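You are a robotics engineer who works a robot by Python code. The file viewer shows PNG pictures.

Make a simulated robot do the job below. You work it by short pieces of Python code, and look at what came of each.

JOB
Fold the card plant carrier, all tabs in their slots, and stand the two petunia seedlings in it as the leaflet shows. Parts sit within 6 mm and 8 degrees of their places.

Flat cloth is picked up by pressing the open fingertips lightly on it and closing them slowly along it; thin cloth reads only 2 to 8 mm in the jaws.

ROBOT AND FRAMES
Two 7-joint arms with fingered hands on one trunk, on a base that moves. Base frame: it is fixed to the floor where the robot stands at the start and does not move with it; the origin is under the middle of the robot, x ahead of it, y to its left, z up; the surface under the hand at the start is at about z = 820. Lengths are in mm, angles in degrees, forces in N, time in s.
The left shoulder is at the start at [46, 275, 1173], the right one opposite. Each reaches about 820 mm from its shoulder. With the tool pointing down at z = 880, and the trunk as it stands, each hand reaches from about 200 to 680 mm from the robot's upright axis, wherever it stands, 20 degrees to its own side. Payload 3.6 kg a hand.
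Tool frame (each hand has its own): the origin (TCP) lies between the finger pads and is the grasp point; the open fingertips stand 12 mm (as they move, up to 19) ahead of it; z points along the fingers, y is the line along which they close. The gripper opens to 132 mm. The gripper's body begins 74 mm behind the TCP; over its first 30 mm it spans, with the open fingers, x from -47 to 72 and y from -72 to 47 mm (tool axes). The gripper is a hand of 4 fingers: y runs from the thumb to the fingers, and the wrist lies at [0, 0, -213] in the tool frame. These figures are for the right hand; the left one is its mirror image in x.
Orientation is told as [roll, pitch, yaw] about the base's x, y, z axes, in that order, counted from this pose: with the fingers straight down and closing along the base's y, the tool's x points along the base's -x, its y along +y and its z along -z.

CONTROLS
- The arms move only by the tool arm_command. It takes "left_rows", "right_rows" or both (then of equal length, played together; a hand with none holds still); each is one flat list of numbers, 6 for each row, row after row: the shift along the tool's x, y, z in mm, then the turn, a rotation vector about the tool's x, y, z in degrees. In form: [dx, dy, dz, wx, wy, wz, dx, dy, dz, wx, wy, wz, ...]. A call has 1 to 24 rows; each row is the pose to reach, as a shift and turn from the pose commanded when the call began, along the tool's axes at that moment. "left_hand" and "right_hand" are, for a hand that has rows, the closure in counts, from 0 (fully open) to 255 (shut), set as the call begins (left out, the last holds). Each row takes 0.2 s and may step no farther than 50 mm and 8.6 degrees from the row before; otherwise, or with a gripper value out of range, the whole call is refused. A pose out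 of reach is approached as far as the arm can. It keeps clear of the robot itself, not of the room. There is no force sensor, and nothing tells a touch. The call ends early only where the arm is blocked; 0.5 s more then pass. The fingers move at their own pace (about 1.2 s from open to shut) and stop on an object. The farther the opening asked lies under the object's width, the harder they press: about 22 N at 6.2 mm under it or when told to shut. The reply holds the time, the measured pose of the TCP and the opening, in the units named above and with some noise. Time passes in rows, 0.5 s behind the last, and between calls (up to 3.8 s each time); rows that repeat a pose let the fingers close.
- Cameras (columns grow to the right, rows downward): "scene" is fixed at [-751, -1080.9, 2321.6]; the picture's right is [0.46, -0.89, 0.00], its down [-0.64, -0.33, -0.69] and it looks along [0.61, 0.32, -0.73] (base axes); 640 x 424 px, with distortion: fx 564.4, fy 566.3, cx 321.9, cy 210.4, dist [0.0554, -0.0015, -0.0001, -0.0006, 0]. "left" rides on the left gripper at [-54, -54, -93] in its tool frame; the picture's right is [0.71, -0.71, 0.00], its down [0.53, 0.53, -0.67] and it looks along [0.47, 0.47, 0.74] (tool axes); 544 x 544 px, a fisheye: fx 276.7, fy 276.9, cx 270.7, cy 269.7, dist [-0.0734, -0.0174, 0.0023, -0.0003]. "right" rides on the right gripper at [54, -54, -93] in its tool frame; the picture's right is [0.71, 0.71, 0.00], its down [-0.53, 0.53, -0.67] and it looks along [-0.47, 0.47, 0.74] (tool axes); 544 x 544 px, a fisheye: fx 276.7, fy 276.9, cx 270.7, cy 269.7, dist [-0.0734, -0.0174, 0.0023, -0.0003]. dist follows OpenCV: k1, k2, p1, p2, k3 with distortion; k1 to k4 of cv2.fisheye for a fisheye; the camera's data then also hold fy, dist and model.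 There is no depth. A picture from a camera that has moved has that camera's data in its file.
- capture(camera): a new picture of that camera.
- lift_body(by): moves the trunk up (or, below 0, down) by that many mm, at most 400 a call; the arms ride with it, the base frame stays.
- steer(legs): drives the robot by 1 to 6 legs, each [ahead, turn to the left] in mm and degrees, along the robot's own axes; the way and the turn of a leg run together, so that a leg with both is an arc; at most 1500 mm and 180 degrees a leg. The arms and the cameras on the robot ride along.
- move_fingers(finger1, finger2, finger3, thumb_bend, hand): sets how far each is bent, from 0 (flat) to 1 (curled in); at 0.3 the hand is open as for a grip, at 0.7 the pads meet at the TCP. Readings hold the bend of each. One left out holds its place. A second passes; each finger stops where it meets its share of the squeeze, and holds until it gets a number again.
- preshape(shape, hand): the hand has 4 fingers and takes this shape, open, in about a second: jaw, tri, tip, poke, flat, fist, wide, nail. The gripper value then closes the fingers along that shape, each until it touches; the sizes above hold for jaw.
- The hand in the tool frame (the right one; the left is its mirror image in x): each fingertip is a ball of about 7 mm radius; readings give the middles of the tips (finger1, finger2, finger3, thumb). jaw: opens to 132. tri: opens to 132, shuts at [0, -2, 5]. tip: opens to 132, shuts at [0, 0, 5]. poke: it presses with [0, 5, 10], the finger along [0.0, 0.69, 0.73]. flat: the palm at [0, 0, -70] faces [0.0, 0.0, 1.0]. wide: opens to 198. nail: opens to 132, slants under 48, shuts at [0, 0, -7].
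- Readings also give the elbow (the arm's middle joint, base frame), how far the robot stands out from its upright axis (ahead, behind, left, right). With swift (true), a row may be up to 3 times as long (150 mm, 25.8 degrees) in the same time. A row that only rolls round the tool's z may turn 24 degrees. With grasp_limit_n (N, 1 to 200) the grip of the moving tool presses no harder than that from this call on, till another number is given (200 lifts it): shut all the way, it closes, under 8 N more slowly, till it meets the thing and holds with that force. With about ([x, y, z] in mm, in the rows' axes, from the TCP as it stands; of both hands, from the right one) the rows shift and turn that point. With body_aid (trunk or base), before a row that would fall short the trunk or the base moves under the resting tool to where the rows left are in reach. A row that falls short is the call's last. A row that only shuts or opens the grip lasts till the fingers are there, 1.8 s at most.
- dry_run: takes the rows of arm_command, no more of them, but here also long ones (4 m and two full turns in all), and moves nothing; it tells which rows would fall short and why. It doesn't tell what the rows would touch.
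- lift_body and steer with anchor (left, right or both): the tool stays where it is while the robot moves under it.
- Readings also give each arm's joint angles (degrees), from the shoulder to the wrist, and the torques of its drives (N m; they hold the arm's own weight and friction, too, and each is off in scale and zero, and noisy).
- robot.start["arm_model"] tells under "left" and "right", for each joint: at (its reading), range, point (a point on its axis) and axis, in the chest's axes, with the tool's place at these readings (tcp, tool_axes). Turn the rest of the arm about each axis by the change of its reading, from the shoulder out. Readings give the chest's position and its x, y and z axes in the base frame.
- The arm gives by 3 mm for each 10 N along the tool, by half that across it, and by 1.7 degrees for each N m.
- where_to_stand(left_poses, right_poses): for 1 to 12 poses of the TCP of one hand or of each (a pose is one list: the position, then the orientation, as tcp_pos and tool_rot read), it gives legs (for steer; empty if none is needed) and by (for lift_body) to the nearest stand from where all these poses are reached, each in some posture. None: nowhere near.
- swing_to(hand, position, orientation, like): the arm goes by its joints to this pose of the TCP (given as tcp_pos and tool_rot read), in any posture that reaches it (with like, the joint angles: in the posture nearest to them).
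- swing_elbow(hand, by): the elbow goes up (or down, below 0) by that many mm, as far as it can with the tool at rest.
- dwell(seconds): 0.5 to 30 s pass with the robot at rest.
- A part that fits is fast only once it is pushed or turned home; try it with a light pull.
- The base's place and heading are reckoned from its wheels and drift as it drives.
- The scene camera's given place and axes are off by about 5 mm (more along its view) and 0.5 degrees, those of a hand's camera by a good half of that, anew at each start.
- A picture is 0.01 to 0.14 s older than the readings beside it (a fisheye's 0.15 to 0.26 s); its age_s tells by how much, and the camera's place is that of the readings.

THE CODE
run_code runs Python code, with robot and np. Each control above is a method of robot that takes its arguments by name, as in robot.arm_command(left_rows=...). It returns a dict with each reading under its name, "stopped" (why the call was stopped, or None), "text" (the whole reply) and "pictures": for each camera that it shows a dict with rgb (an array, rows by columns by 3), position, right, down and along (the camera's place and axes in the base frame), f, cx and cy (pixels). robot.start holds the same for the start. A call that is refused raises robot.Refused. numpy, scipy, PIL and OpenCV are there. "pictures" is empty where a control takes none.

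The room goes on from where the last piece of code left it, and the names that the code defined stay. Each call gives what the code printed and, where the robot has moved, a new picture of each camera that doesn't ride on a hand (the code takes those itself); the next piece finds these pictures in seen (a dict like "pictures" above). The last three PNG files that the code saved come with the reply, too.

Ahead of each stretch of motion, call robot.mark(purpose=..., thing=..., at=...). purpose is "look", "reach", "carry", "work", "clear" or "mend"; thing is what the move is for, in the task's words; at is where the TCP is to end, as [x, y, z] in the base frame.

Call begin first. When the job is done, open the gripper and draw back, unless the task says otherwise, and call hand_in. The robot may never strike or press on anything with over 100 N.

Request:
begin()

```text
The code runs in /workdir/runs/start0.
clock: 0.0
left_tcp_pos: [417.4, -38.1, 1119.4]
left_tool_rot: [0.0, 0.1, 0.0]
left_finger_gap: 131.8
left_shape: jaw
left_bend: [0.3, 0.3, 0.3, 0.3]
left_fingertips: [[-72.8, 0.0, 5.1], [0.1, 72.8, 5.2], [72.5, 0.1, 5.3], [-0.5, -72.8, 4.0]]
left_joint angles: [107.8, 20.0, -63.9, 75.2, -76.3, 102.6, -9.4]
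left_joint torques: [12.99, 6.47, 5.04, -0.43, 0.04, -0.12, -0.04]
left_elbow: [342.7, 233.4, 1266.1]
right_tcp_pos: [301.4, -378.0, 1055.0]
right_tool_rot: [0.0, 0.0, 0.0]
right_finger_gap: 131.8
right_shape: jaw
right_bend: [0.3, 0.3, 0.3, 0.3]
right_fingertips: [[72.0, -0.4, 5.2], [0.5, 72.1, 5.0], [-72.4, 0.3, 5.9], [0.5, -72.6, 4.5]]
right_joint angles: [42.1, 98.6, -18.6, 131.3, 111.6, -97.9, -39.1]
right_joint torques: [6.92, 5.1, 3.83, -1.8, -0.01, -0.11, -0.06]
right_elbow: [102.4, -582.4, 1218.1]
trunk travel left (down, up): [-425.0, 251.0]
robot x, y, heading: [-2.9, 0.2, -0.1]
stands out: [498.0, 255.0, 343.0, 652.0]
chest position: [6.9, 0.8, 1148.5]
chest axes: [[0.9996, 0.0001, -0.0294], [-0.0001, 1.0, 0.0001], [0.0294, -0.0001, 0.9996]]
at 0 s; pictures: scene
```

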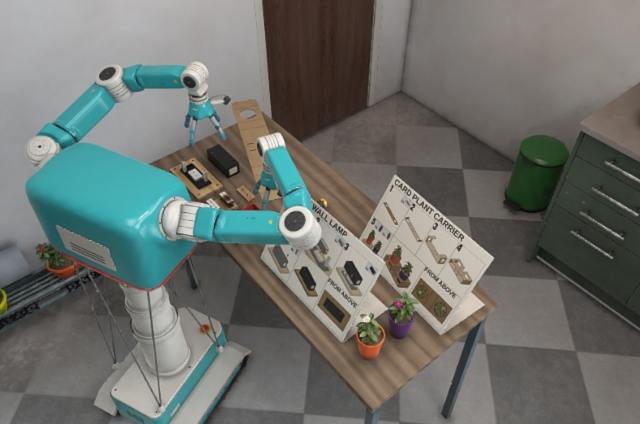

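```python
from PIL import Image
import cv2, json
print(robot.start.keys())
print(robot.start['arm_model'])
P={}
for c in ['scene','left','right']:
    r=robot.capture(camera=c)
    p=r['pictures'][c]; P[c]=p
    print(c,{k:v for k,v in p.items() if k!='rgb'})
    im=Image.fromarray(p['rgb'])
    im.resize((im.width*2,im.height*2),Image.LANCZOS).save(f'{c}0.png')
```

```text
dict_keys(['stopped', 'text', 'clock', 'left_tcp_pos', 'left_tool_rot', 'left_finger_gap', 'left_shape', 'left_bend', 'left_fingertips', 'left_joint angles', 'left_joint torques', 'left_elbow', 'right_tcp_pos', 'right_tool_rot', 'right_finger_gap', 'right_shape', 'right_bend', 'right_fingertips', 'right_joint angles', 'right_joint torques', 'right_elbow', 'trunk travel left (down, up)', 'robot x, y, heading', 'stands out', 'chest position', 'chest axes', 'pictures', 'arm_model'])
{'left': {'at': [107.8, 20.02, -63.88, 75.21, -76.28, 102.58, -9.39], 'range': [[-66.0, 170.0], [-23.0, 147.0], [-147.0, 147.0], [2.0, 144.0], [-164.0, 164.0], [-115.0, 115.0], [-172.0, 172.0]], 'point': [[19.1, 214.6, 1.5], [38.2, 274.9, 26.6], [127.2, 270.9, 55.3], [332.1, 232.8, 126.7], [373.8, 150.1, 154.6], [403.8, -38.4, 198.1], [405.4, -38.4, 143.1]], 'axis': [[0.0002, -0.9554, -0.2955], [-0.3063, -0.2813, 0.9094], [-0.9508, 0.043, -0.307], [0.2958, -0.1694, -0.9401], [-0.1533, 0.963, -0.2218], [0.9861, 0.1635, 0.0285], [-0.0288, -0.0005, 0.9996]], 'slides': [False, False, False, False, False, False, False], 'tcp': [409.9, -38.3, -14.7], 'tool_axes': [[-0.9996, -0.0004, -0.0288], [-0.0004, 1.0, 0.0005], [0.0288, 0.0005, -0.9996]]}, 'right': {'at': [42.1, 98.56, -18.56, 131.32, 111.57, -97.9, -39.09], 'range': [[-66.0, 170.0], [-23.0, 147.0], [-147.0, 147.0], [2.0, 144.0], [-164.0, 164.0], [-115.0, 115.0], [-172.0, 172.0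]], 'point': [[19.1, -214.5, 1.5], [32.5, -281.0, 6.5], [41.9, -372.5, 23.9], [90.5, -581.2, 75.3], [167.5, -528.5, 100.8], [288.9, -378.0, 131.3], [290.6, -378.0, 76.4]], 'axis': [[-0.0002, -0.9553, 0.2956], [-0.7415, -0.1982, -0.641], [0.1005, -0.9774, 0.1859], [-0.3929, 0.1327, 0.9099], [0.6202, 0.7689, 0.1557], [0.7759, -0.6305, 0.023], [0.0295, -0.0001, -0.9996]], 'slides': [False, False, False, False, False, False, False], 'tcp': [295.2, -378.0, -81.5], 'tool_axes': [[-0.9996, -0.0001, -0.0295], [-0.0001, 1.0, -0.0002], [0.0295, -0.0001, -0.9996]]}}
scene {'position': array([ -751. , -1080.9,  2321.6]), 'right': array([ 0.4604, -0.8877,  0.    ]), 'down': array([-0.6443, -0.3342, -0.6879]), 'along': array([ 0.6107,  0.3168, -0.7258]), 'f': 564.4, 'cx': 321.9, 'cy': 210.4, 'fy': 566.3, 'dist': array([ 0.0554, -0.0015, -0.0001, -0.0006,  0.    ]), 'model': 'radial', 'age_s': 0.045}
left {'position': array([ 470.9,  -92.6, 1212. ]), 'right': array([-0.7063, -0.7079,  0.0009]), 'down': array([-0.5262,  0.5258,  0.6683]), 'along': array([-0.4737,  0.4716, -0.7439]), 'f': 276.7, 'cx': 270.7, 'cy': 269.7, 'fy': 276.9, 'dist': array([-0.0734, -0.0174,  0.0023, -0.0003]), 'model': 'fisheye', 'age_s': 0.214}
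right {'position': array([ 248.7, -431.5, 1147.9]), 'right': array([-0.7074,  0.7068,  0.0013]), 'down': array([0.5273, 0.5264, 0.6669]), 'along': array([ 0.4708,  0.4725, -0.7451]), 'f': 276.7, 'cx': 270.7, 'cy': 269.7, 'fy': 276.9, 'dist': array([-0.0734, -0.0174,  0.0023, -0.0003]), 'model': 'fisheye', 'age_s': 0.228}
at 0 s; pictures: scene0.png, left0.png, right0.png
```

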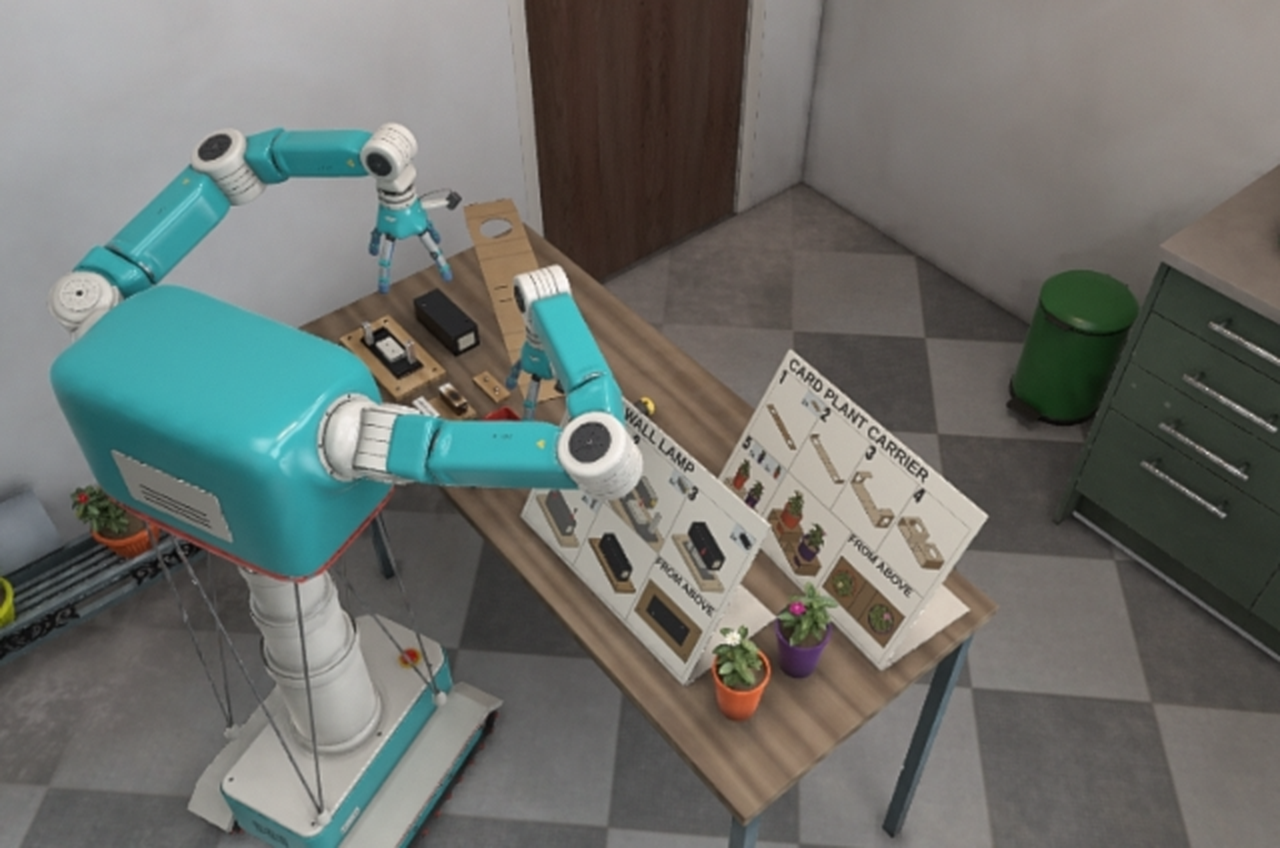

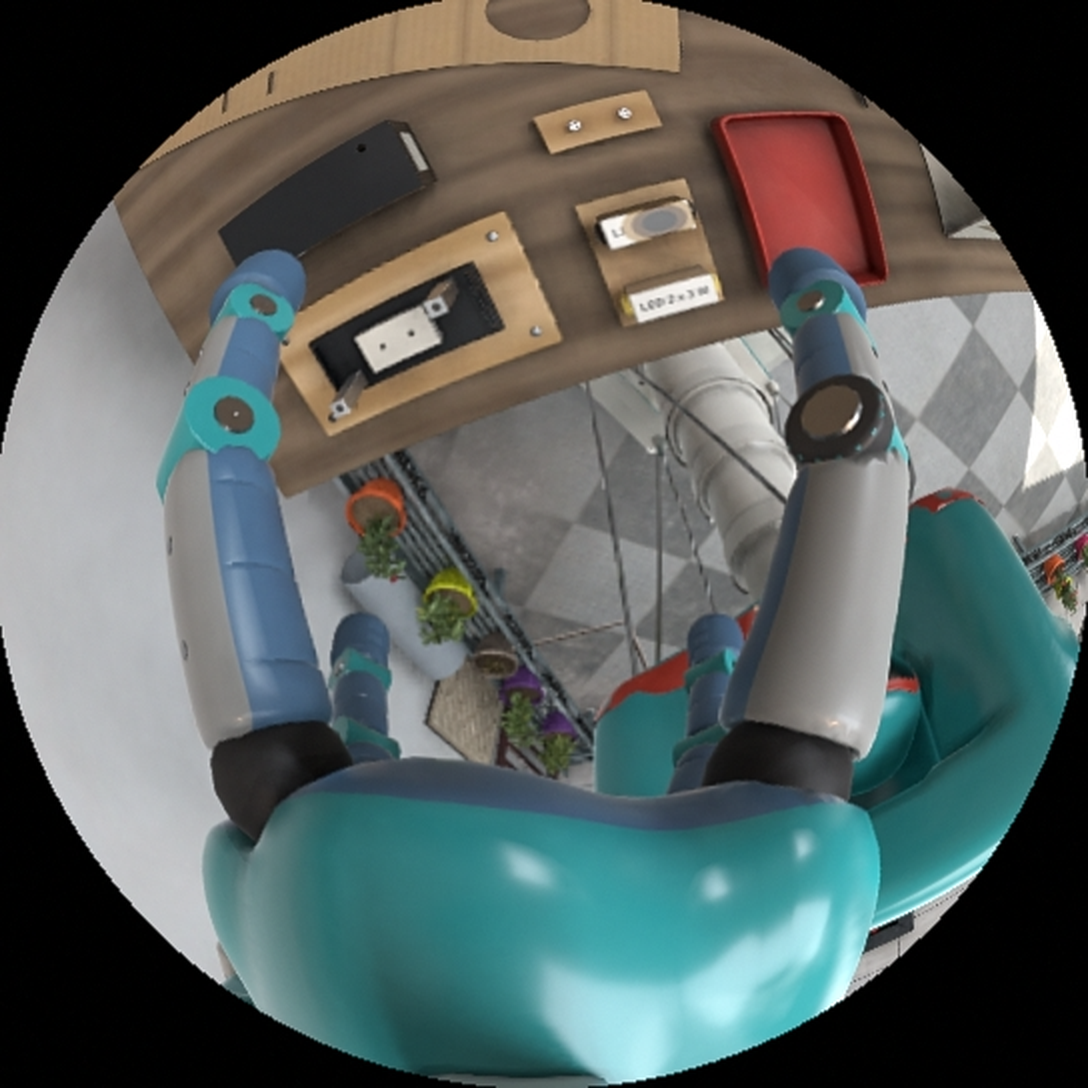

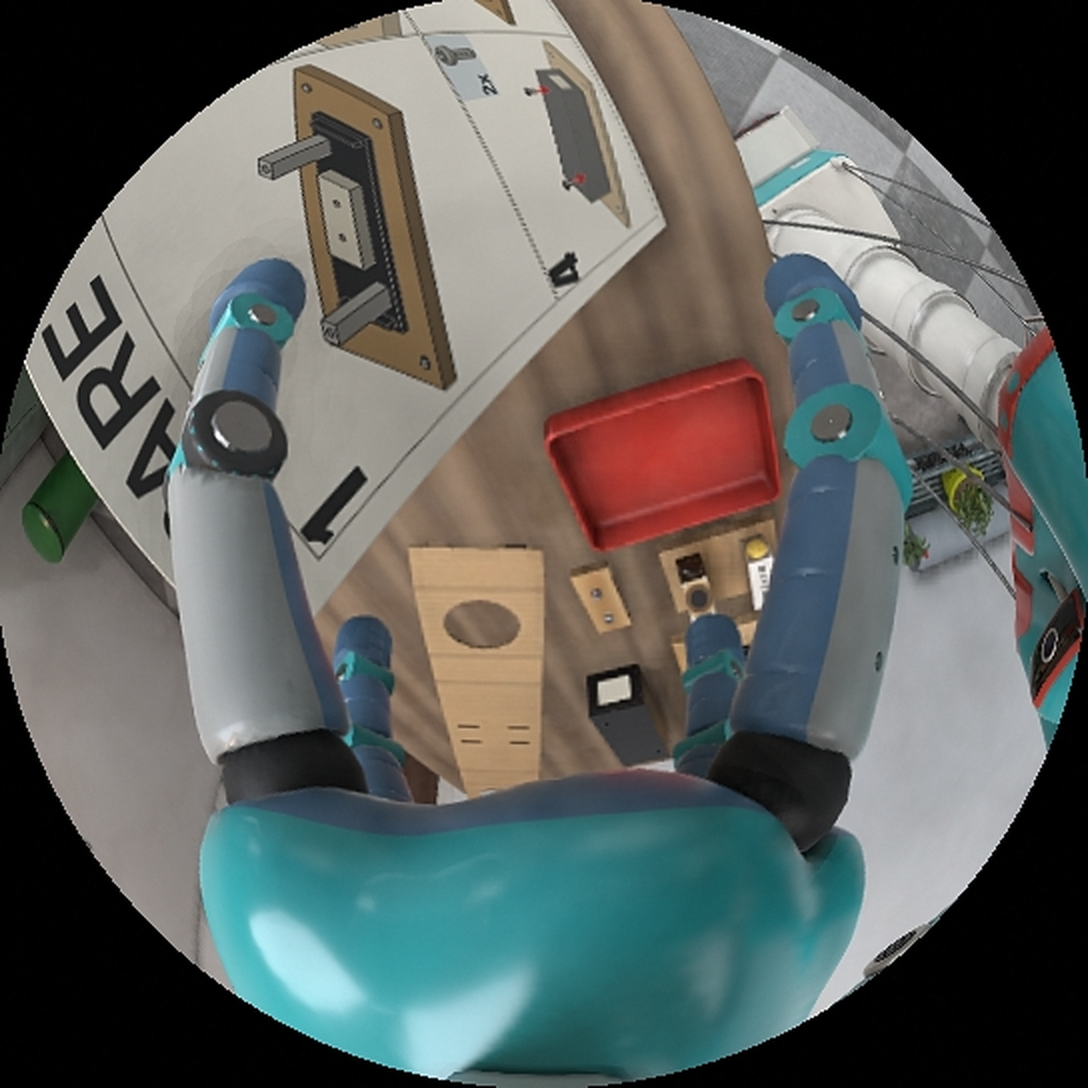

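```python
def avg(c,n=8):
    ps=[robot.capture(camera=c)['pictures'][c] for i in range(n)]
    p=dict(ps[-1]); p['rgb']=np.mean([q['rgb'].astype(float) for q in ps],0)
    for k in ['position','right','down','along']: p[k]=np.mean([q[k] for q in ps],0)
    return p
def save(a,name,s=1):
    a=np.clip(a,0,255).astype(np.uint8)
    if s!=1: a=cv2.resize(a,None,fx=s,fy=s,interpolation=cv2.INTER_CUBIC)
    Image.fromarray(a).save(name)
S0=avg('scene',16)
src=np.float32([[791,349],[988,516],[881,668],[700,500]])/2
dst=np.float32([[0,0],[1200,0],[1200,900],[0,900]])+50
H=cv2.getPerspectiveTransform(src,dst)
save(cv2.warpPerspective(S0['rgb'].astype(np.float32),H,(1300,1000),flags=cv2.INTER_CUBIC),'leaf.png')
save(S0['rgb'][80:240,140:360],'crop.png',6)
save(S0['rgb'][160:380,330:510],'crop2.png',6)
```

```text
at 0 s; pictures: leaf.png, crop.png, crop2.png
```

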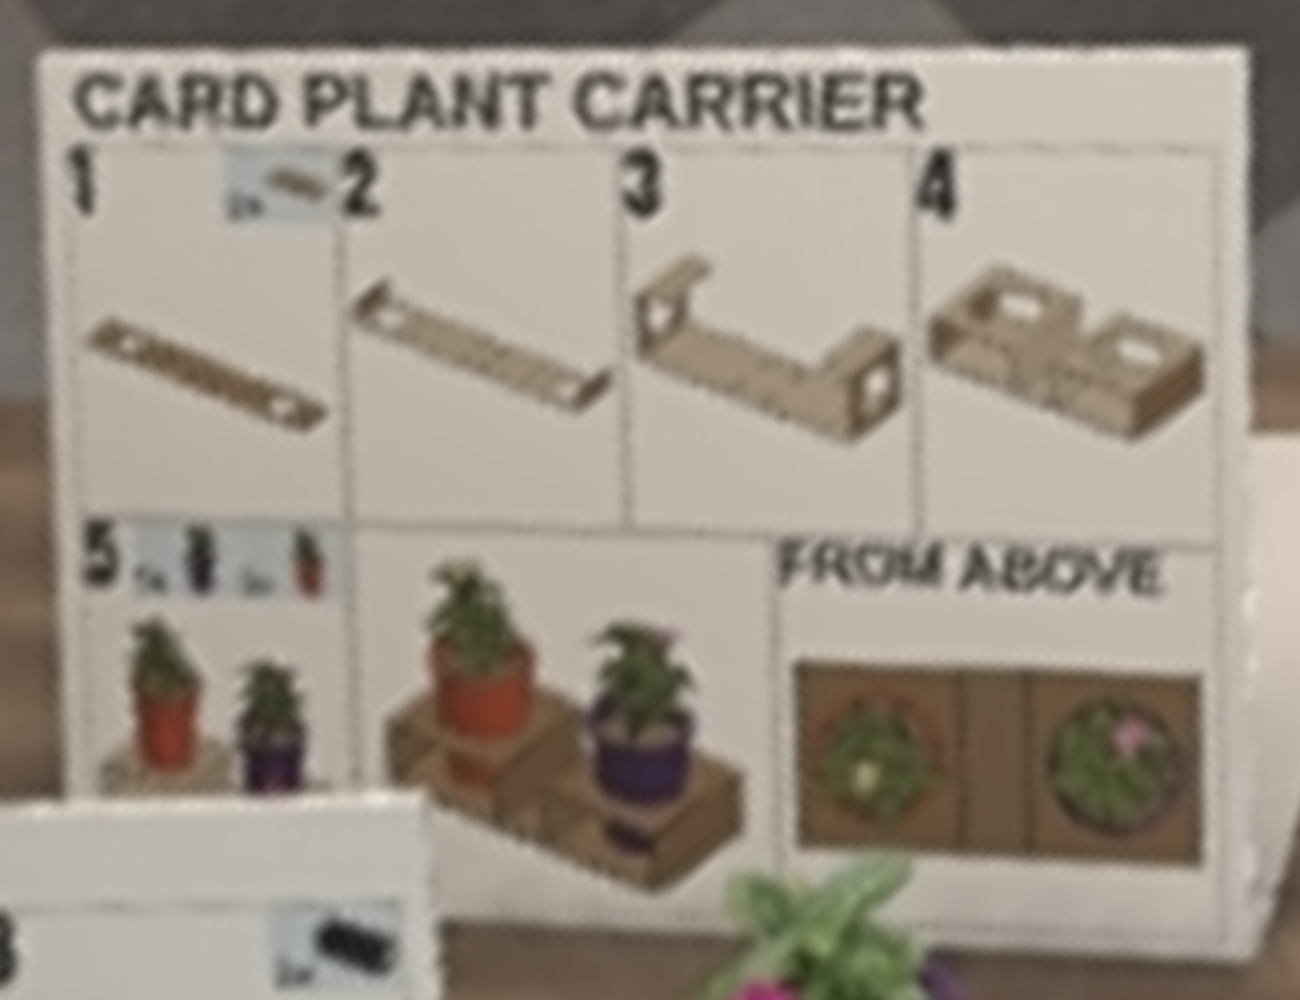

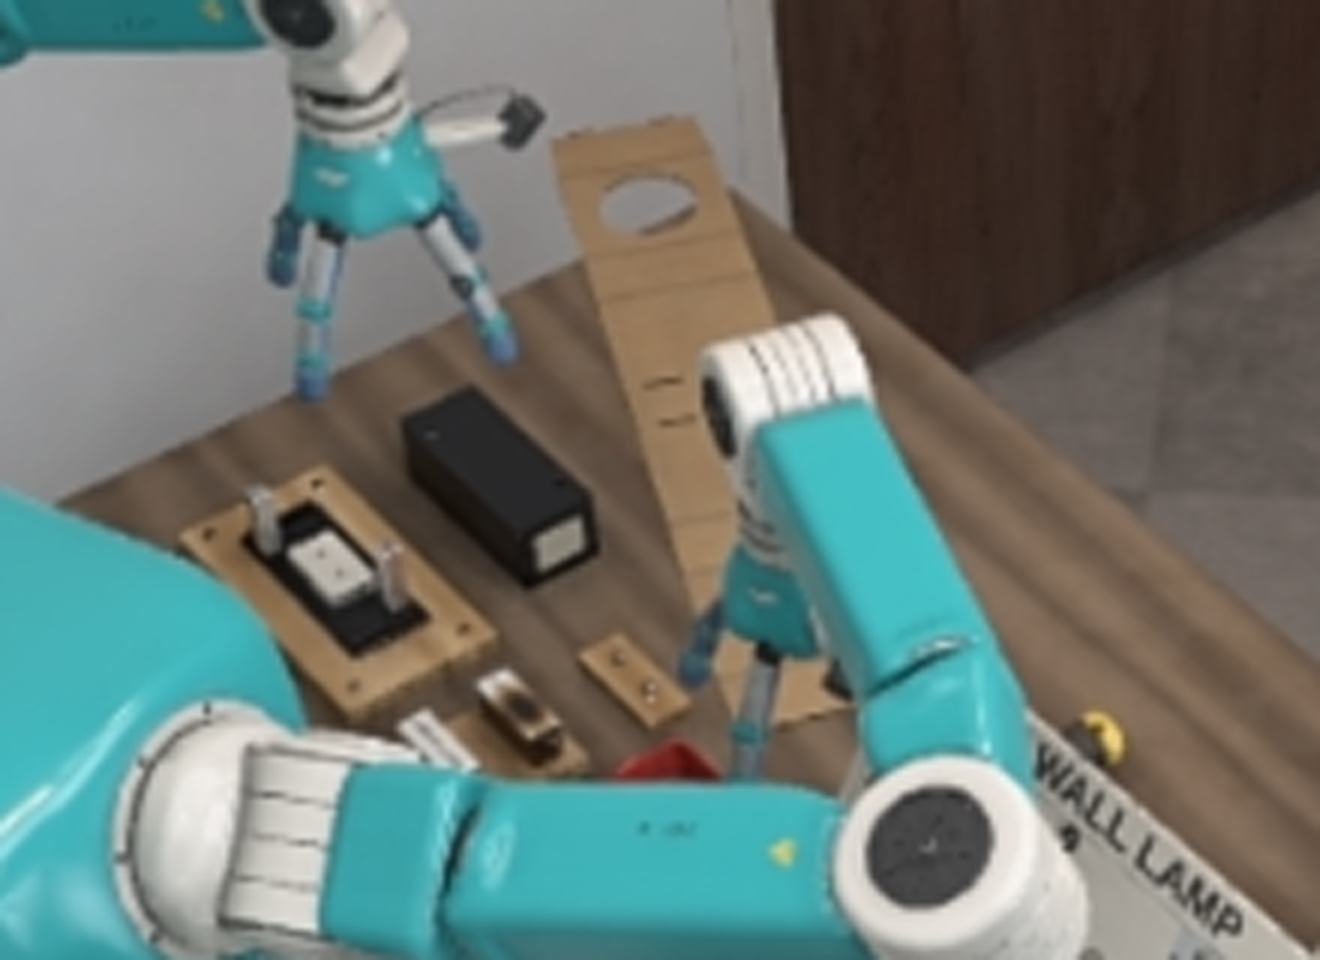

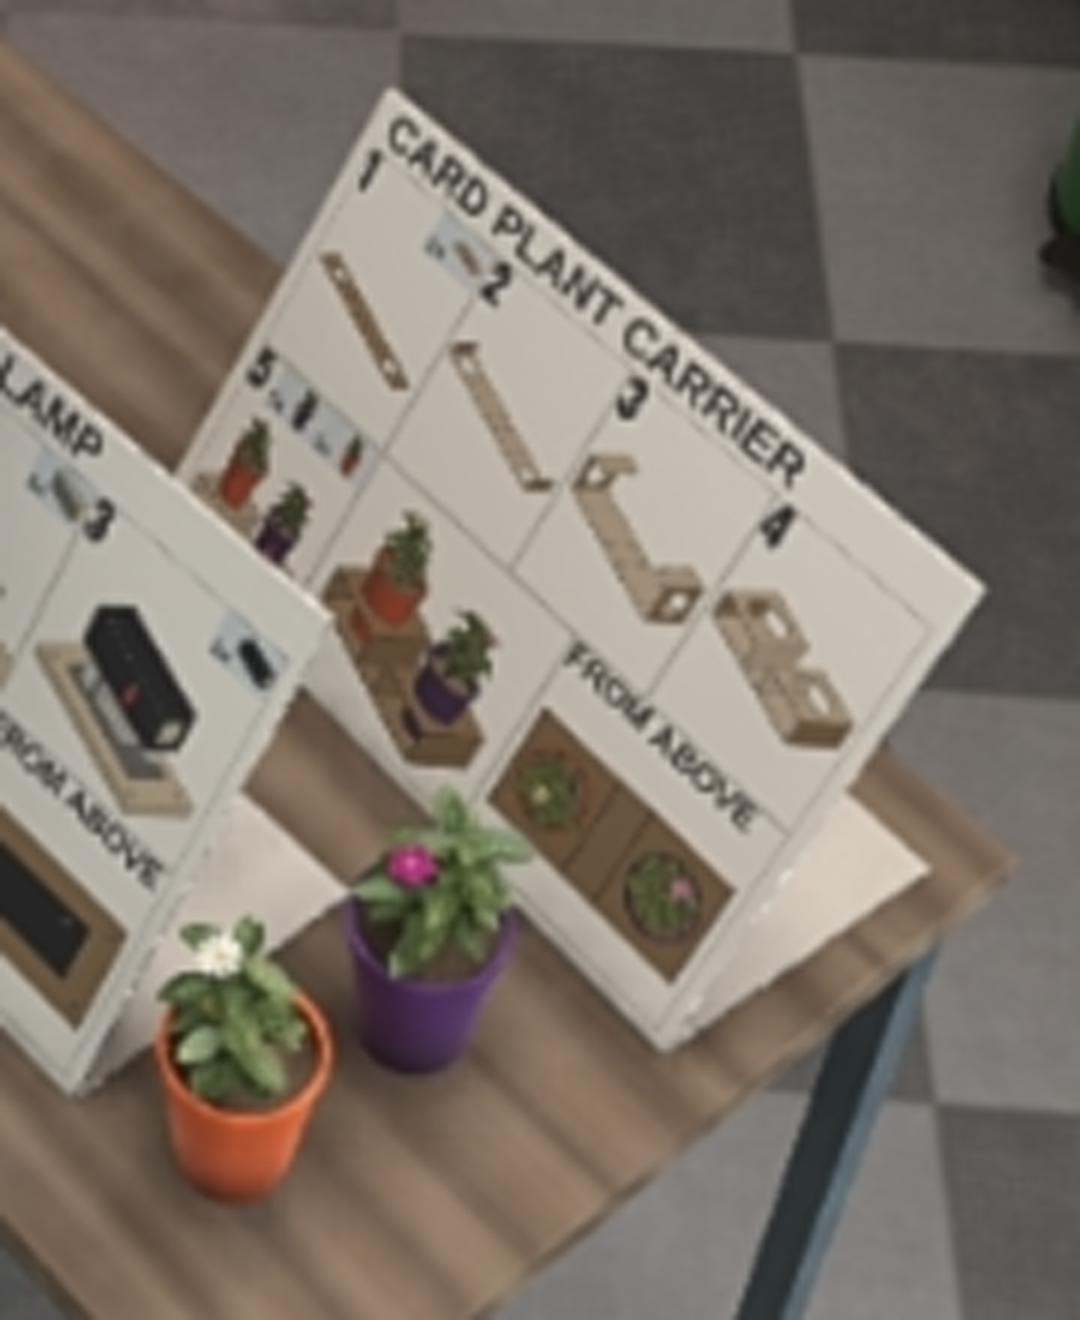

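```python
def proj(p,X):
    X=np.asarray(X,float); d=X-p['position']
    x=d@p['right']; y=d@p['down']; z=d@p['along']; k=p['dist']
    if p['model']=='fisheye':
        r=np.hypot(x,y); th=np.arctan2(r,z)
        td=th*(1+k[0]*th**2+k[1]*th**4+k[2]*th**6+k[3]*th**8)
        s=td/np.maximum(r,1e-9)
        u=p['f']*x*s+p['cx']; v=p['fy']*y*s+p['cy']
        u=np.where(th>1.45,-100,u)
    else:
        a=x/z;b=y/z;r2=a*a+b*b; g=1+k[0]*r2+k[1]*r2**2+k[4]*r2**3
        u=p['f']*(a*g+2*k[2]*a*b+k[3]*(r2+2*a*a))+p['cx']
        v=p['fy']*(b*g+k[2]*(r2+2*b*b)+2*k[3]*a*b)+p['cy']
    return np.stack([u,v],-1)
def ray(p,u,v):
    K=np.array([[p['f'],0,p['cx']],[0,p['fy'],p['cy']],[0,0,1]])
    if p['model']=='fisheye':
        a=(u-p['cx'])/p['f'];b=(v-p['cy'])/p['fy'];td=np.hypot(a,b);th=td;k=p['dist']
        for i in range(50):
            th=td/(1+k[0]*th**2+k[1]*th**4+k[2]*th**6+k[3]*th**8)
        d=np.array([np.sin(th)*a/td,np.sin(th)*b/td,np.cos(th)])
    else:
        q=cv2.undistortPoints(np.array([[[u,v]]],float),K,p['dist'])[0,0]; d=np.array([q[0],q[1],1])
    D=d[0]*p['right']+d[1]*p['down']+d[2]*p['along']
    return D/np.linalg.norm(D)
def onz(p,u,v,z):
    D=ray(p,u,v); return p['position']+D*(z-p['position'][2])/D[2]
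def tri(obs):
    A=np.zeros((3,3));b=np.zeros(3)
    for p,u,v in obs:
        D=ray(p,u,v);M=np.eye(3)-np.outer(D,D);A+=M;b+=M@p['position']
    X=np.linalg.solve(A,b)
    return X,[np.round(proj(p,X)-[u,v],1) for p,u,v in obs]
def ortho(p,x0,x1,y0,y1,z,s=1.0,grid=100,name=None):
    xs=x1-np.arange(int((x1-x0)*s))/s; ys=y1-np.arange(int((y1-y0)*s))/s
    X,Y=np.meshgrid(xs,ys,indexing='ij')
    uv=proj(p,np.stack([X,Y,np.full_like(X,z)],-1)).astype(np.float32)
    im=cv2.remap(p['rgb'].astype(np.float32),uv[...,0],uv[...,1],cv2.INTER_CUBIC)
    im=np.clip(im,0,255).astype(np.uint8).copy()
    if grid:
        ov=im.copy()
        for x in range(int(np.ceil(x0/grid))*grid,int(x1),grid):
            r=int(round((x1-x)*s));cv2.line(ov,(0,r),(im.shape[1],r),(0,255,255),1);cv2.putText(im,str(x),(2,r-2),0,0.45,(255,255,0),1);cv2.putText(ov,str(x),(2,r-2),0,0.45,(255,255,0),1)
        for y in range(int(np.ceil(y0/grid))*grid,int(y1),grid):
            c=int(round((y1-y)*s));cv2.line(ov,(c,0),(c,im.shape[0]),(0,255,255),1);cv2.putText(im,str(y),(c+2,12),0,0.45,(255,255,0),1);cv2.putText(ov,str(y),(c+2,12),0,0.45,(255,255,0),1)
        im=cv2.addWeighted(ov,0.35,im,0.65,0)
    if name: Image.fromarray(im).save(name)
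    return im
L0=avg('left',8);R0=avg('right',8)
ortho(S0,100,1000,-1100,600,820,0.9,name='o_s.png')
ortho(L0,100,1000,-400,600,820,1.2,name='o_l.png')
ortho(R0,100,1000,-400,600,820,1.2,name='o_r.png');
```

```text
at 0 s; pictures: o_s.png, o_l.png, o_r.png
```

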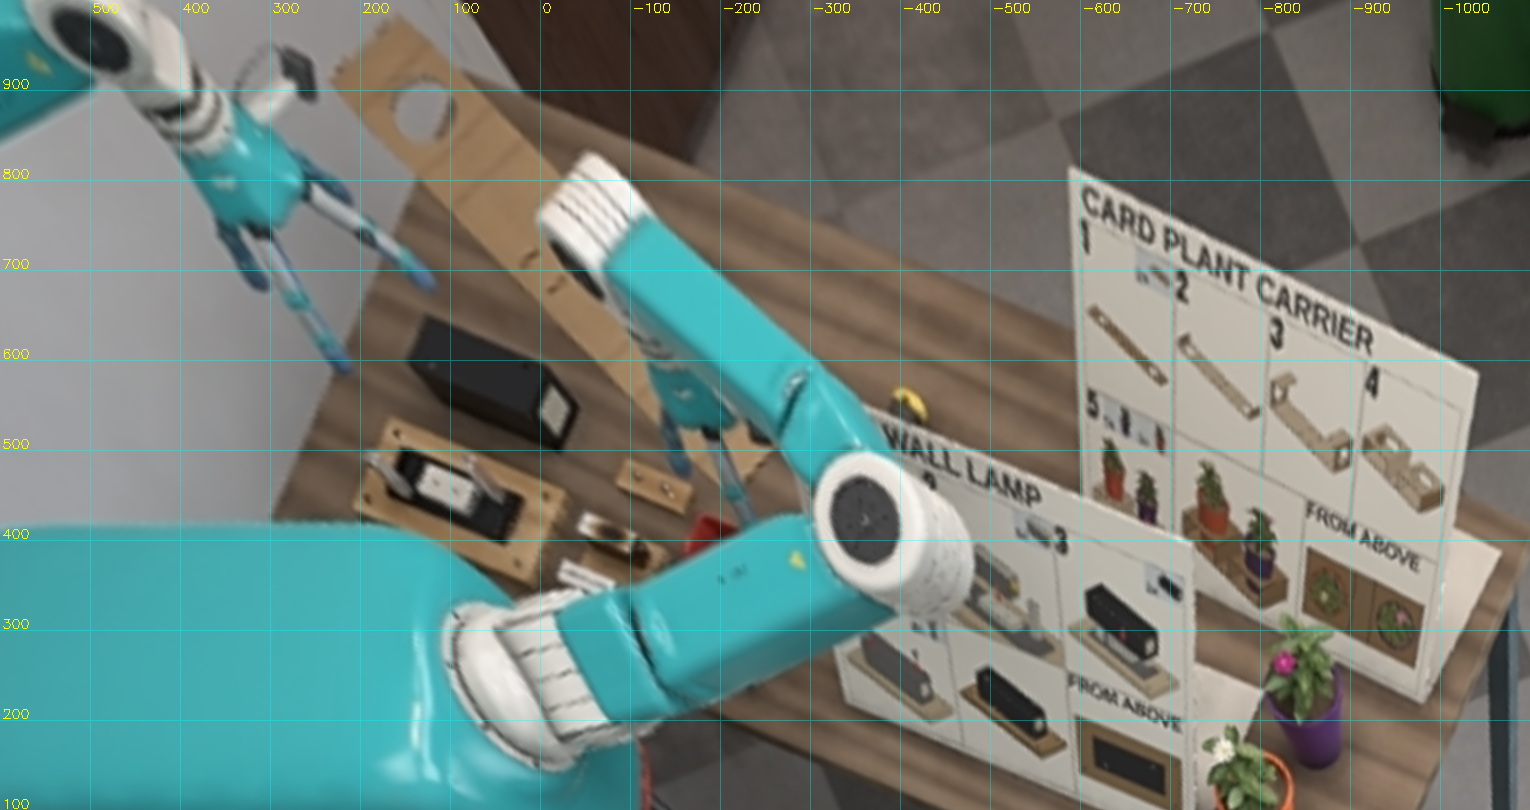

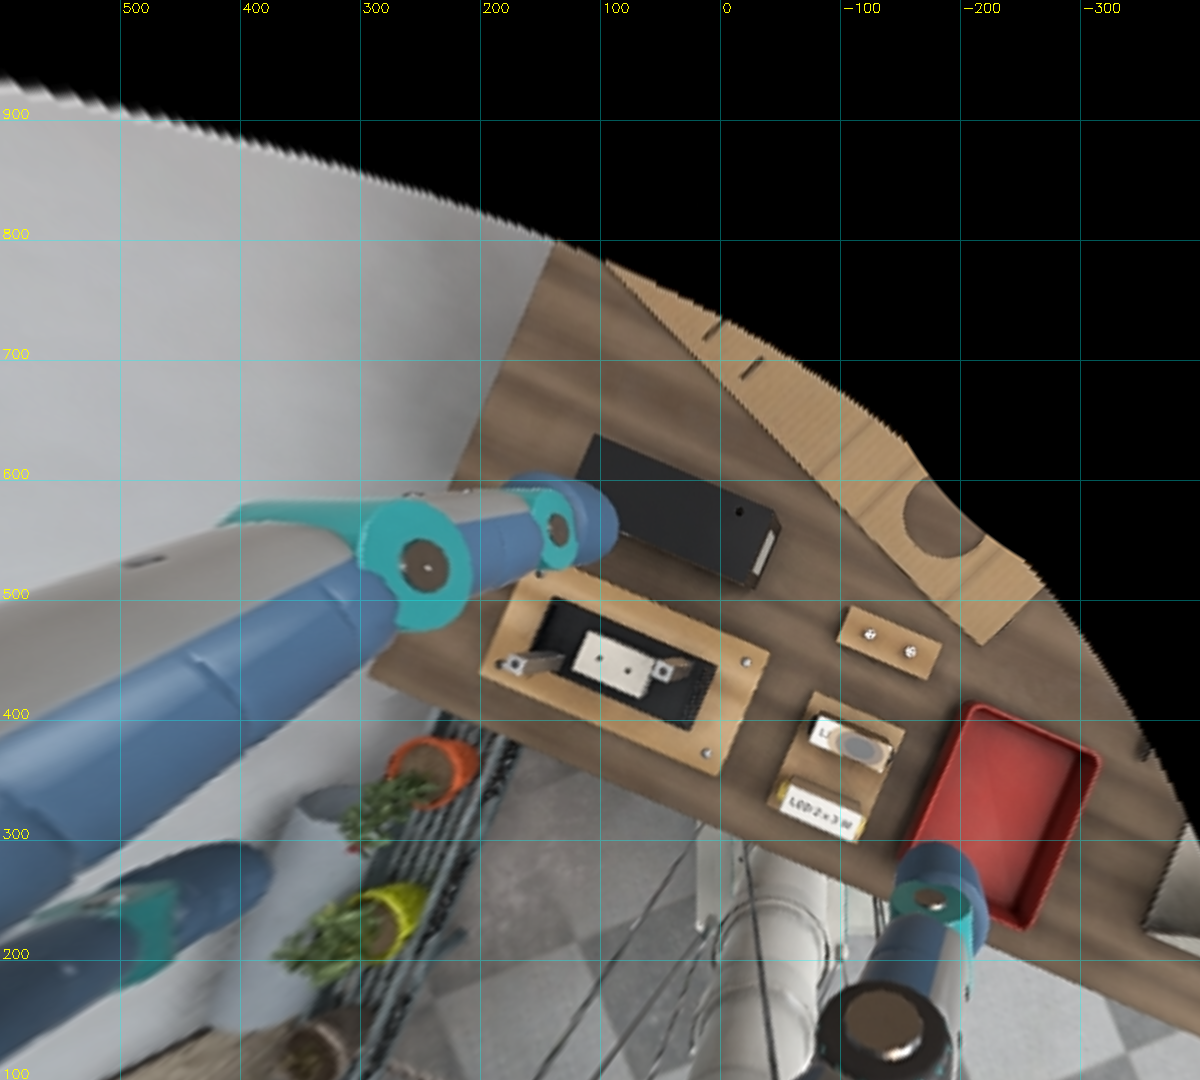

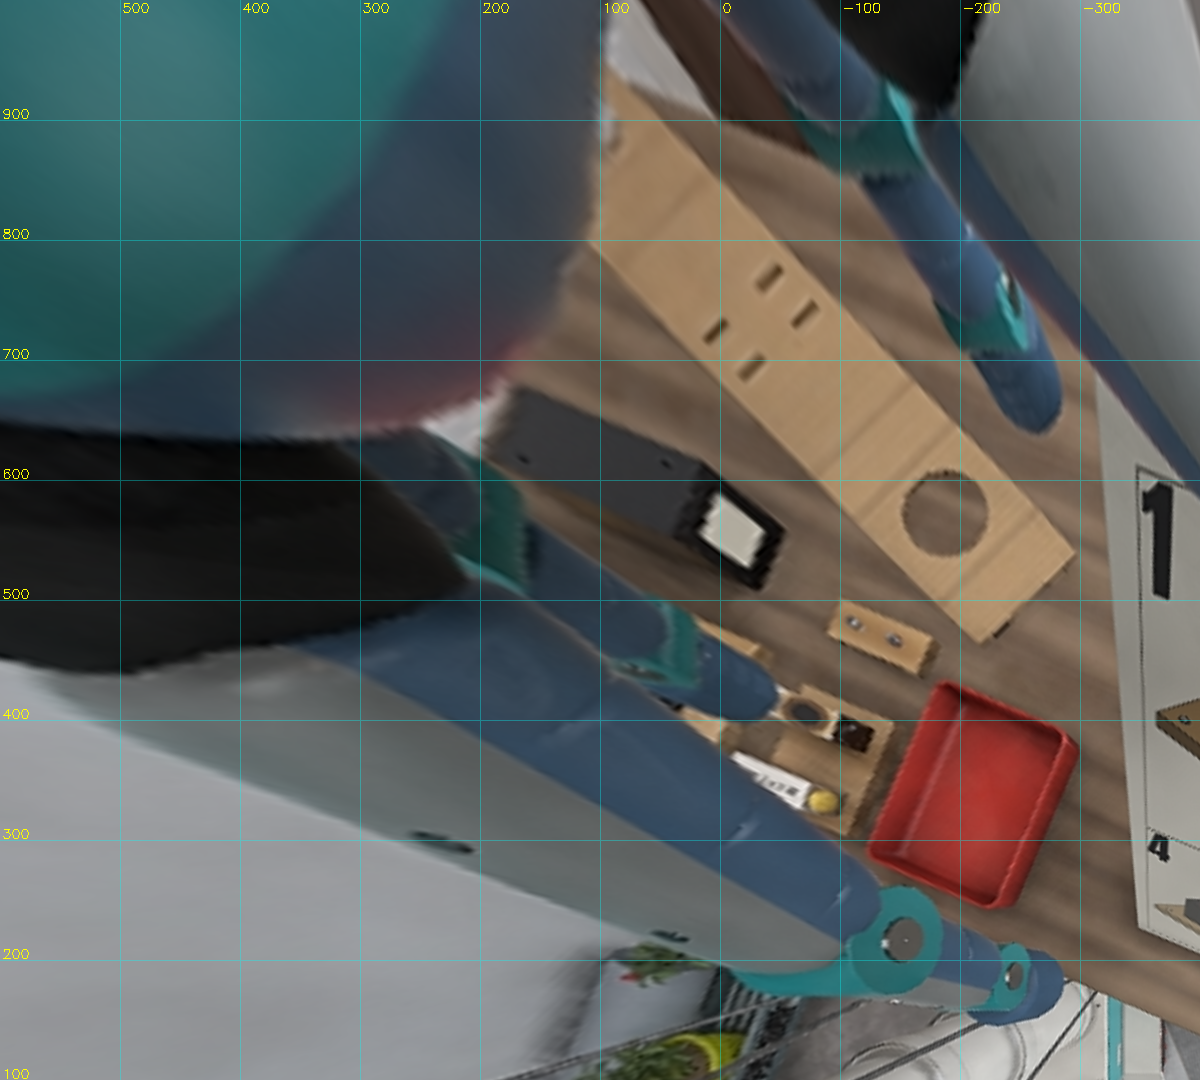

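```python
def orthoF(p,O,ang,a0,a1,b0,b1,z,s=2.0,grid=50,name=None):
    # picture right = +a (direction ang), picture up = +b
    ea=np.array([np.cos(np.radians(ang)),np.sin(np.radians(ang))]);eb=np.array([-ea[1],ea[0]])
    A,B=np.meshgrid(a0+np.arange(int((a1-a0)*s))/s,b1-np.arange(int((b1-b0)*s))/s)
    XY=np.asarray(O)[:2]+A[...,None]*ea+B[...,None]*eb
    uv=proj(p,np.concatenate([XY,np.full(A.shape+(1,),z)],-1)).astype(np.float32)
    im=np.clip(cv2.remap(p['rgb'].astype(np.float32),uv[...,0],uv[...,1],cv2.INTER_CUBIC),0,255).astype(np.uint8).copy()
    if grid:
        for a in range(int(np.ceil(a0/grid))*grid,int(a1),grid):
            c=int(round((a-a0)*s));cv2.line(im,(c,0),(c,10),(0,255,255),1);cv2.putText(im,str(a),(c+2,22),0,0.4,(255,255,0),1)
            for b in range(int(np.ceil(b0/grid))*grid,int(b1),grid):
                r=int(round((b1-b)*s));cv2.drawMarker(im,(c,r),(0,255,255),cv2.MARKER_CROSS,5,1)
        for b in range(int(np.ceil(b0/grid))*grid,int(b1),grid):
            r=int(round((b1-b)*s));cv2.putText(im,str(b),(2,r-2),0,0.4,(255,255,0),1)
    if name: Image.fromarray(im).save(name)
    return im
O=[731,-32]
ims=[orthoF(p,O,45+180,-350,350,-90,90,822,2.2) for p in (S0,L0,R0)]
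Image.fromarray(np.vstack(ims)).save('blank.png')
ortho(S0,-800,2200,-1600,1400,0,0.4,grid=200,name='floor.png')
a=cv2.resize(R0['rgb'][260:410,190:290],None,fx=7,fy=7,interpolation=cv2.INTER_CUBIC)
save(a,'rz.png')
```

```text
at 0 s; pictures: blank.png, floor.png, rz.png
```

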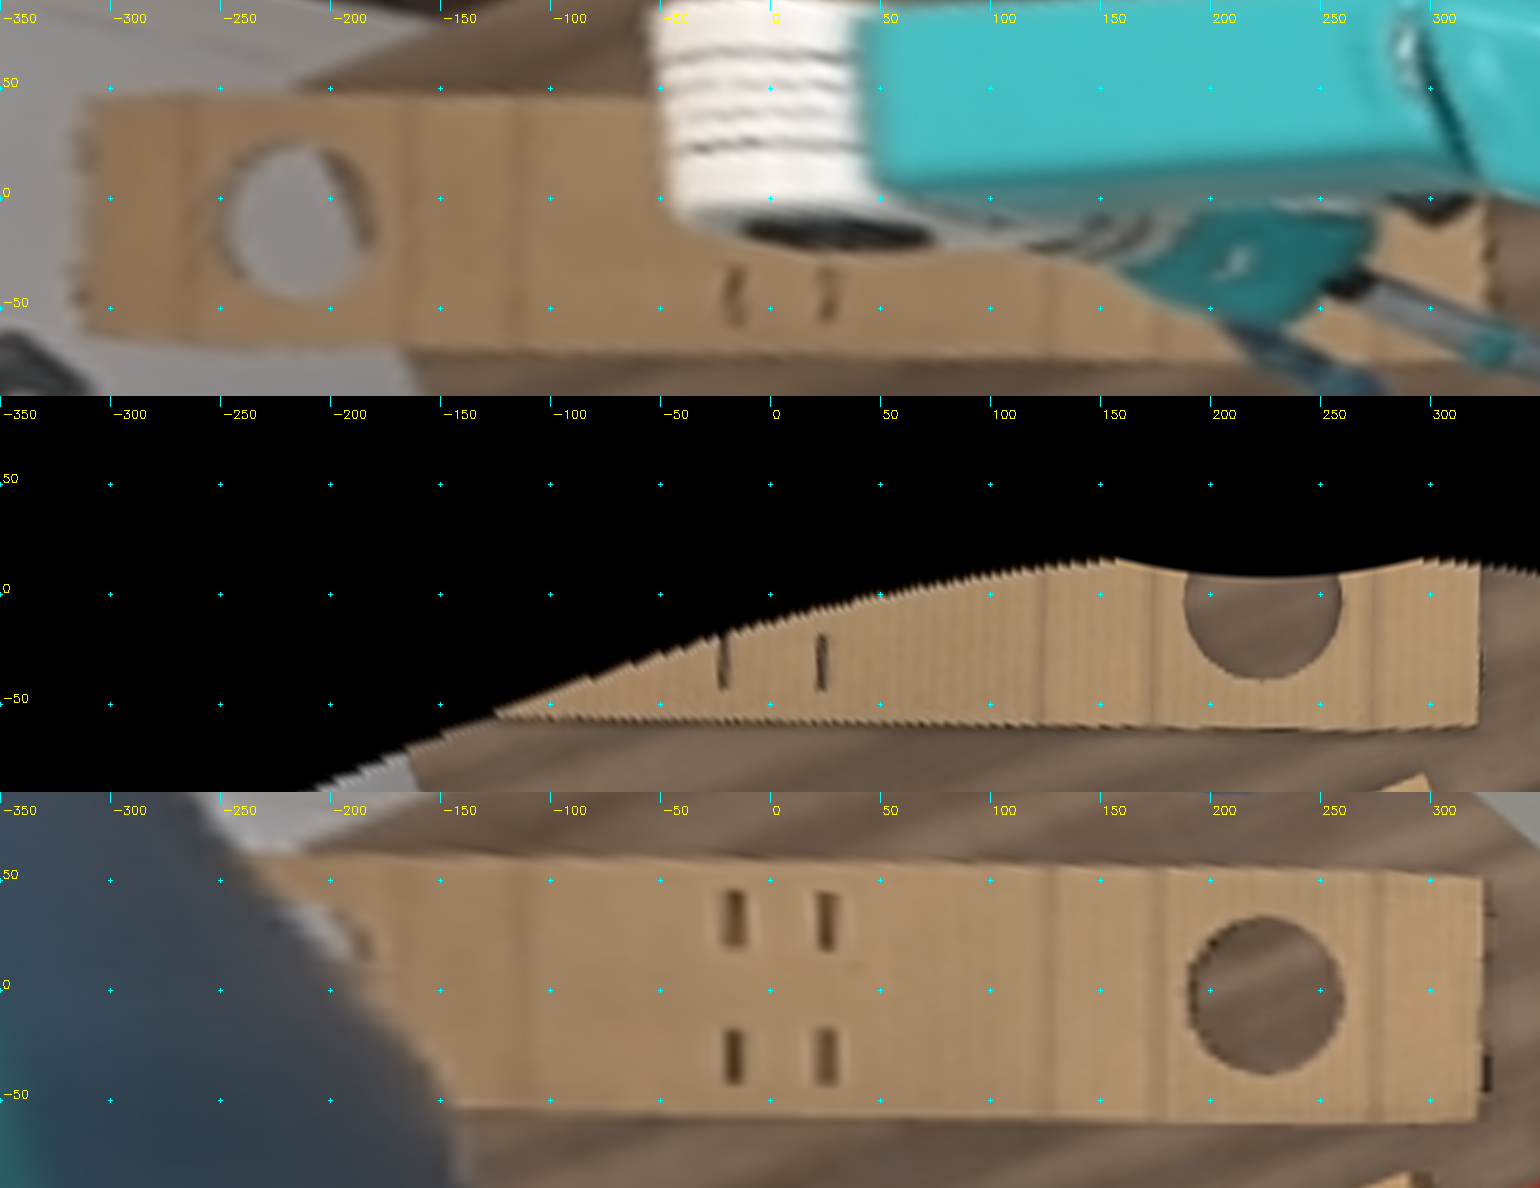

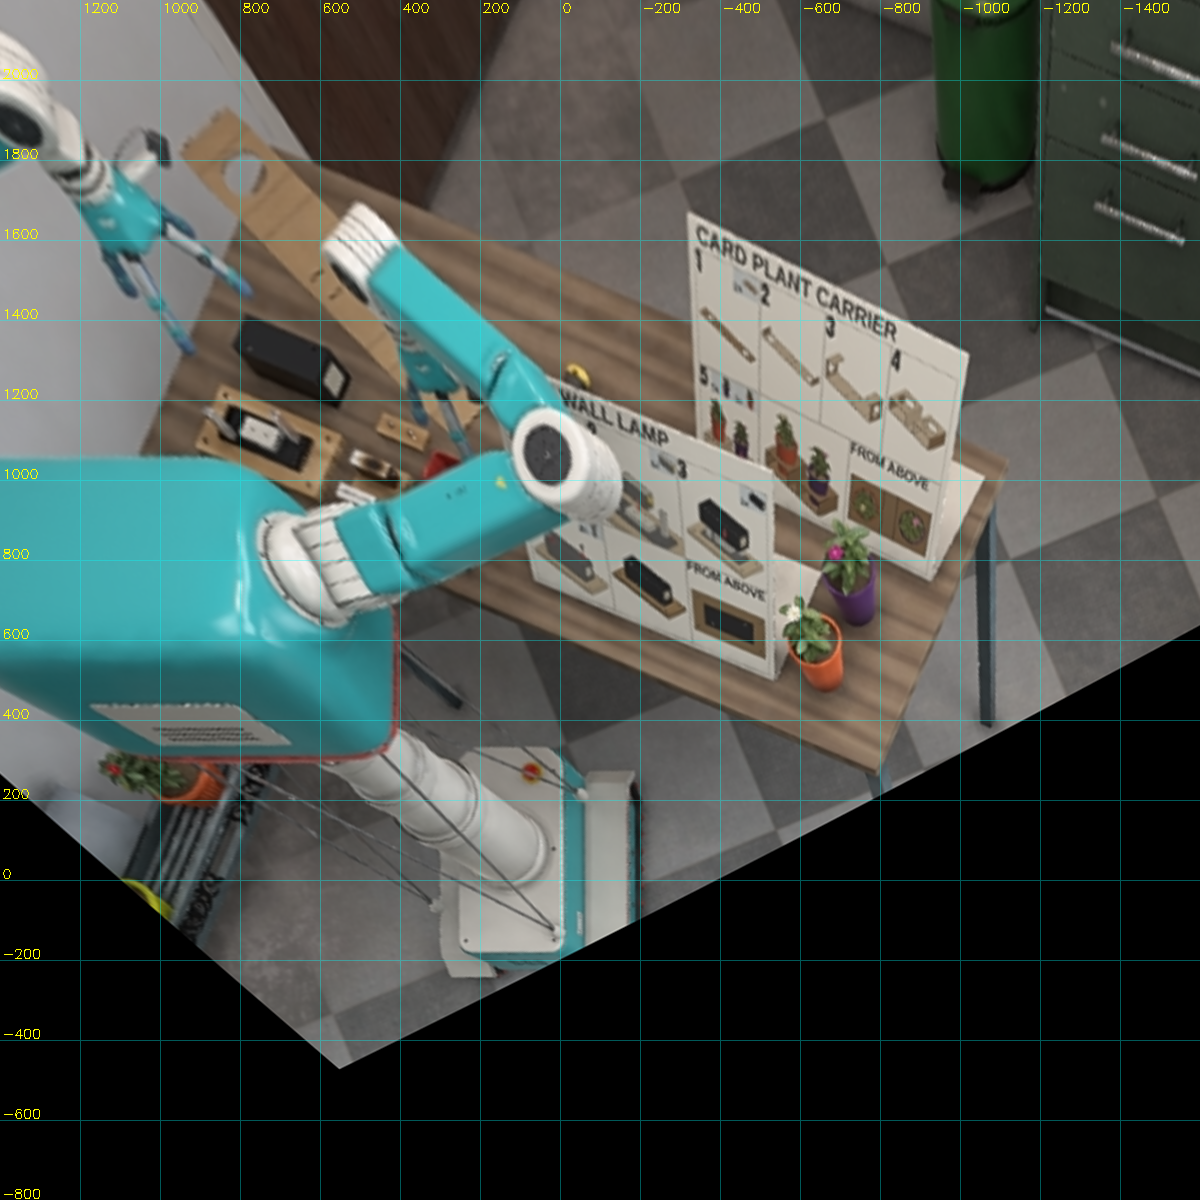

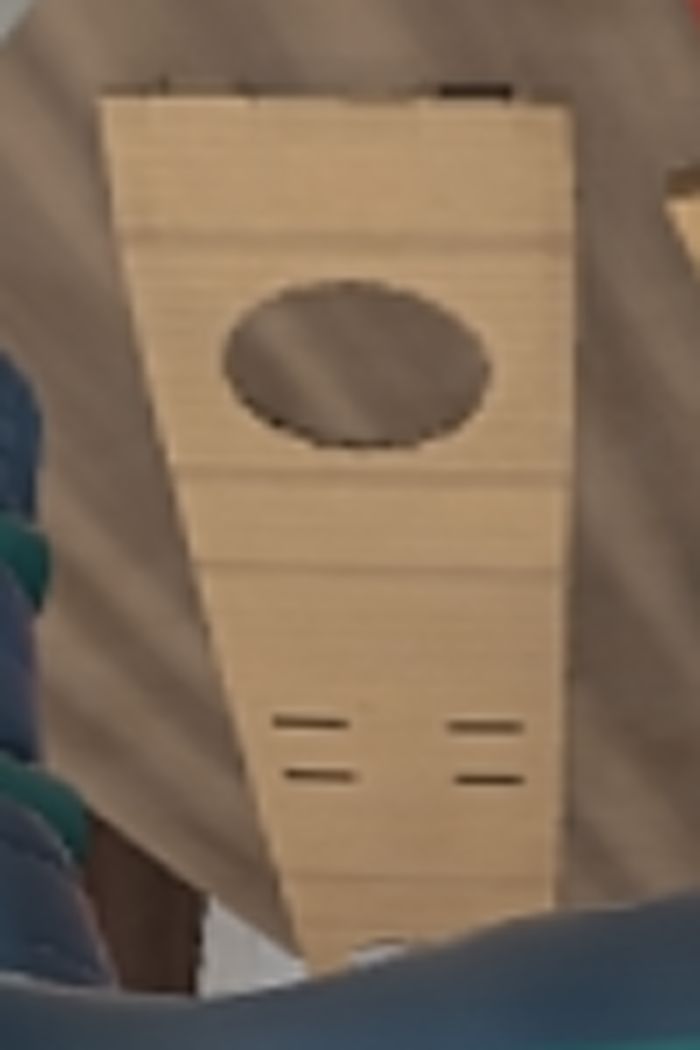

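```python
def crop(p,u0,u1,v0,v1,s,name=None,step=10,pts=None):
    a=np.clip(cv2.resize(p['rgb'][v0:v1,u0:u1].astype(np.float32),None,fx=s,fy=s,interpolation=cv2.INTER_CUBIC),0,255).astype(np.uint8).copy()
    for u in range((u0//step+1)*step,u1,step):
        c=int((u-u0+0.5)*s);cv2.line(a,(c,0),(c,6),(0,255,255),1);cv2.putText(a,str(u),(c-12,18),0,0.35,(255,255,0),1)
    for v in range((v0//step+1)*step,v1,step):
        c=int((v-v0+0.5)*s);cv2.line(a,(0,c),(6,c),(0,255,255),1);cv2.putText(a,str(v),(8,c+4),0,0.35,(255,255,0),1)
    if pts is not None:
        for q in np.atleast_2d(pts):
            cv2.circle(a,(int((q[0]-u0+.5)*s),int((q[1]-v0+.5)*s)),2,(255,0,0),-1)
    if name: Image.fromarray(a).save(name)
    return a
crop(L0,90,360,0,90,6,'lz.png')
crop(R0,195,325,265,405,9,'rz.png');
```

```text
at 0 s; pictures: lz.png, rz.png
```

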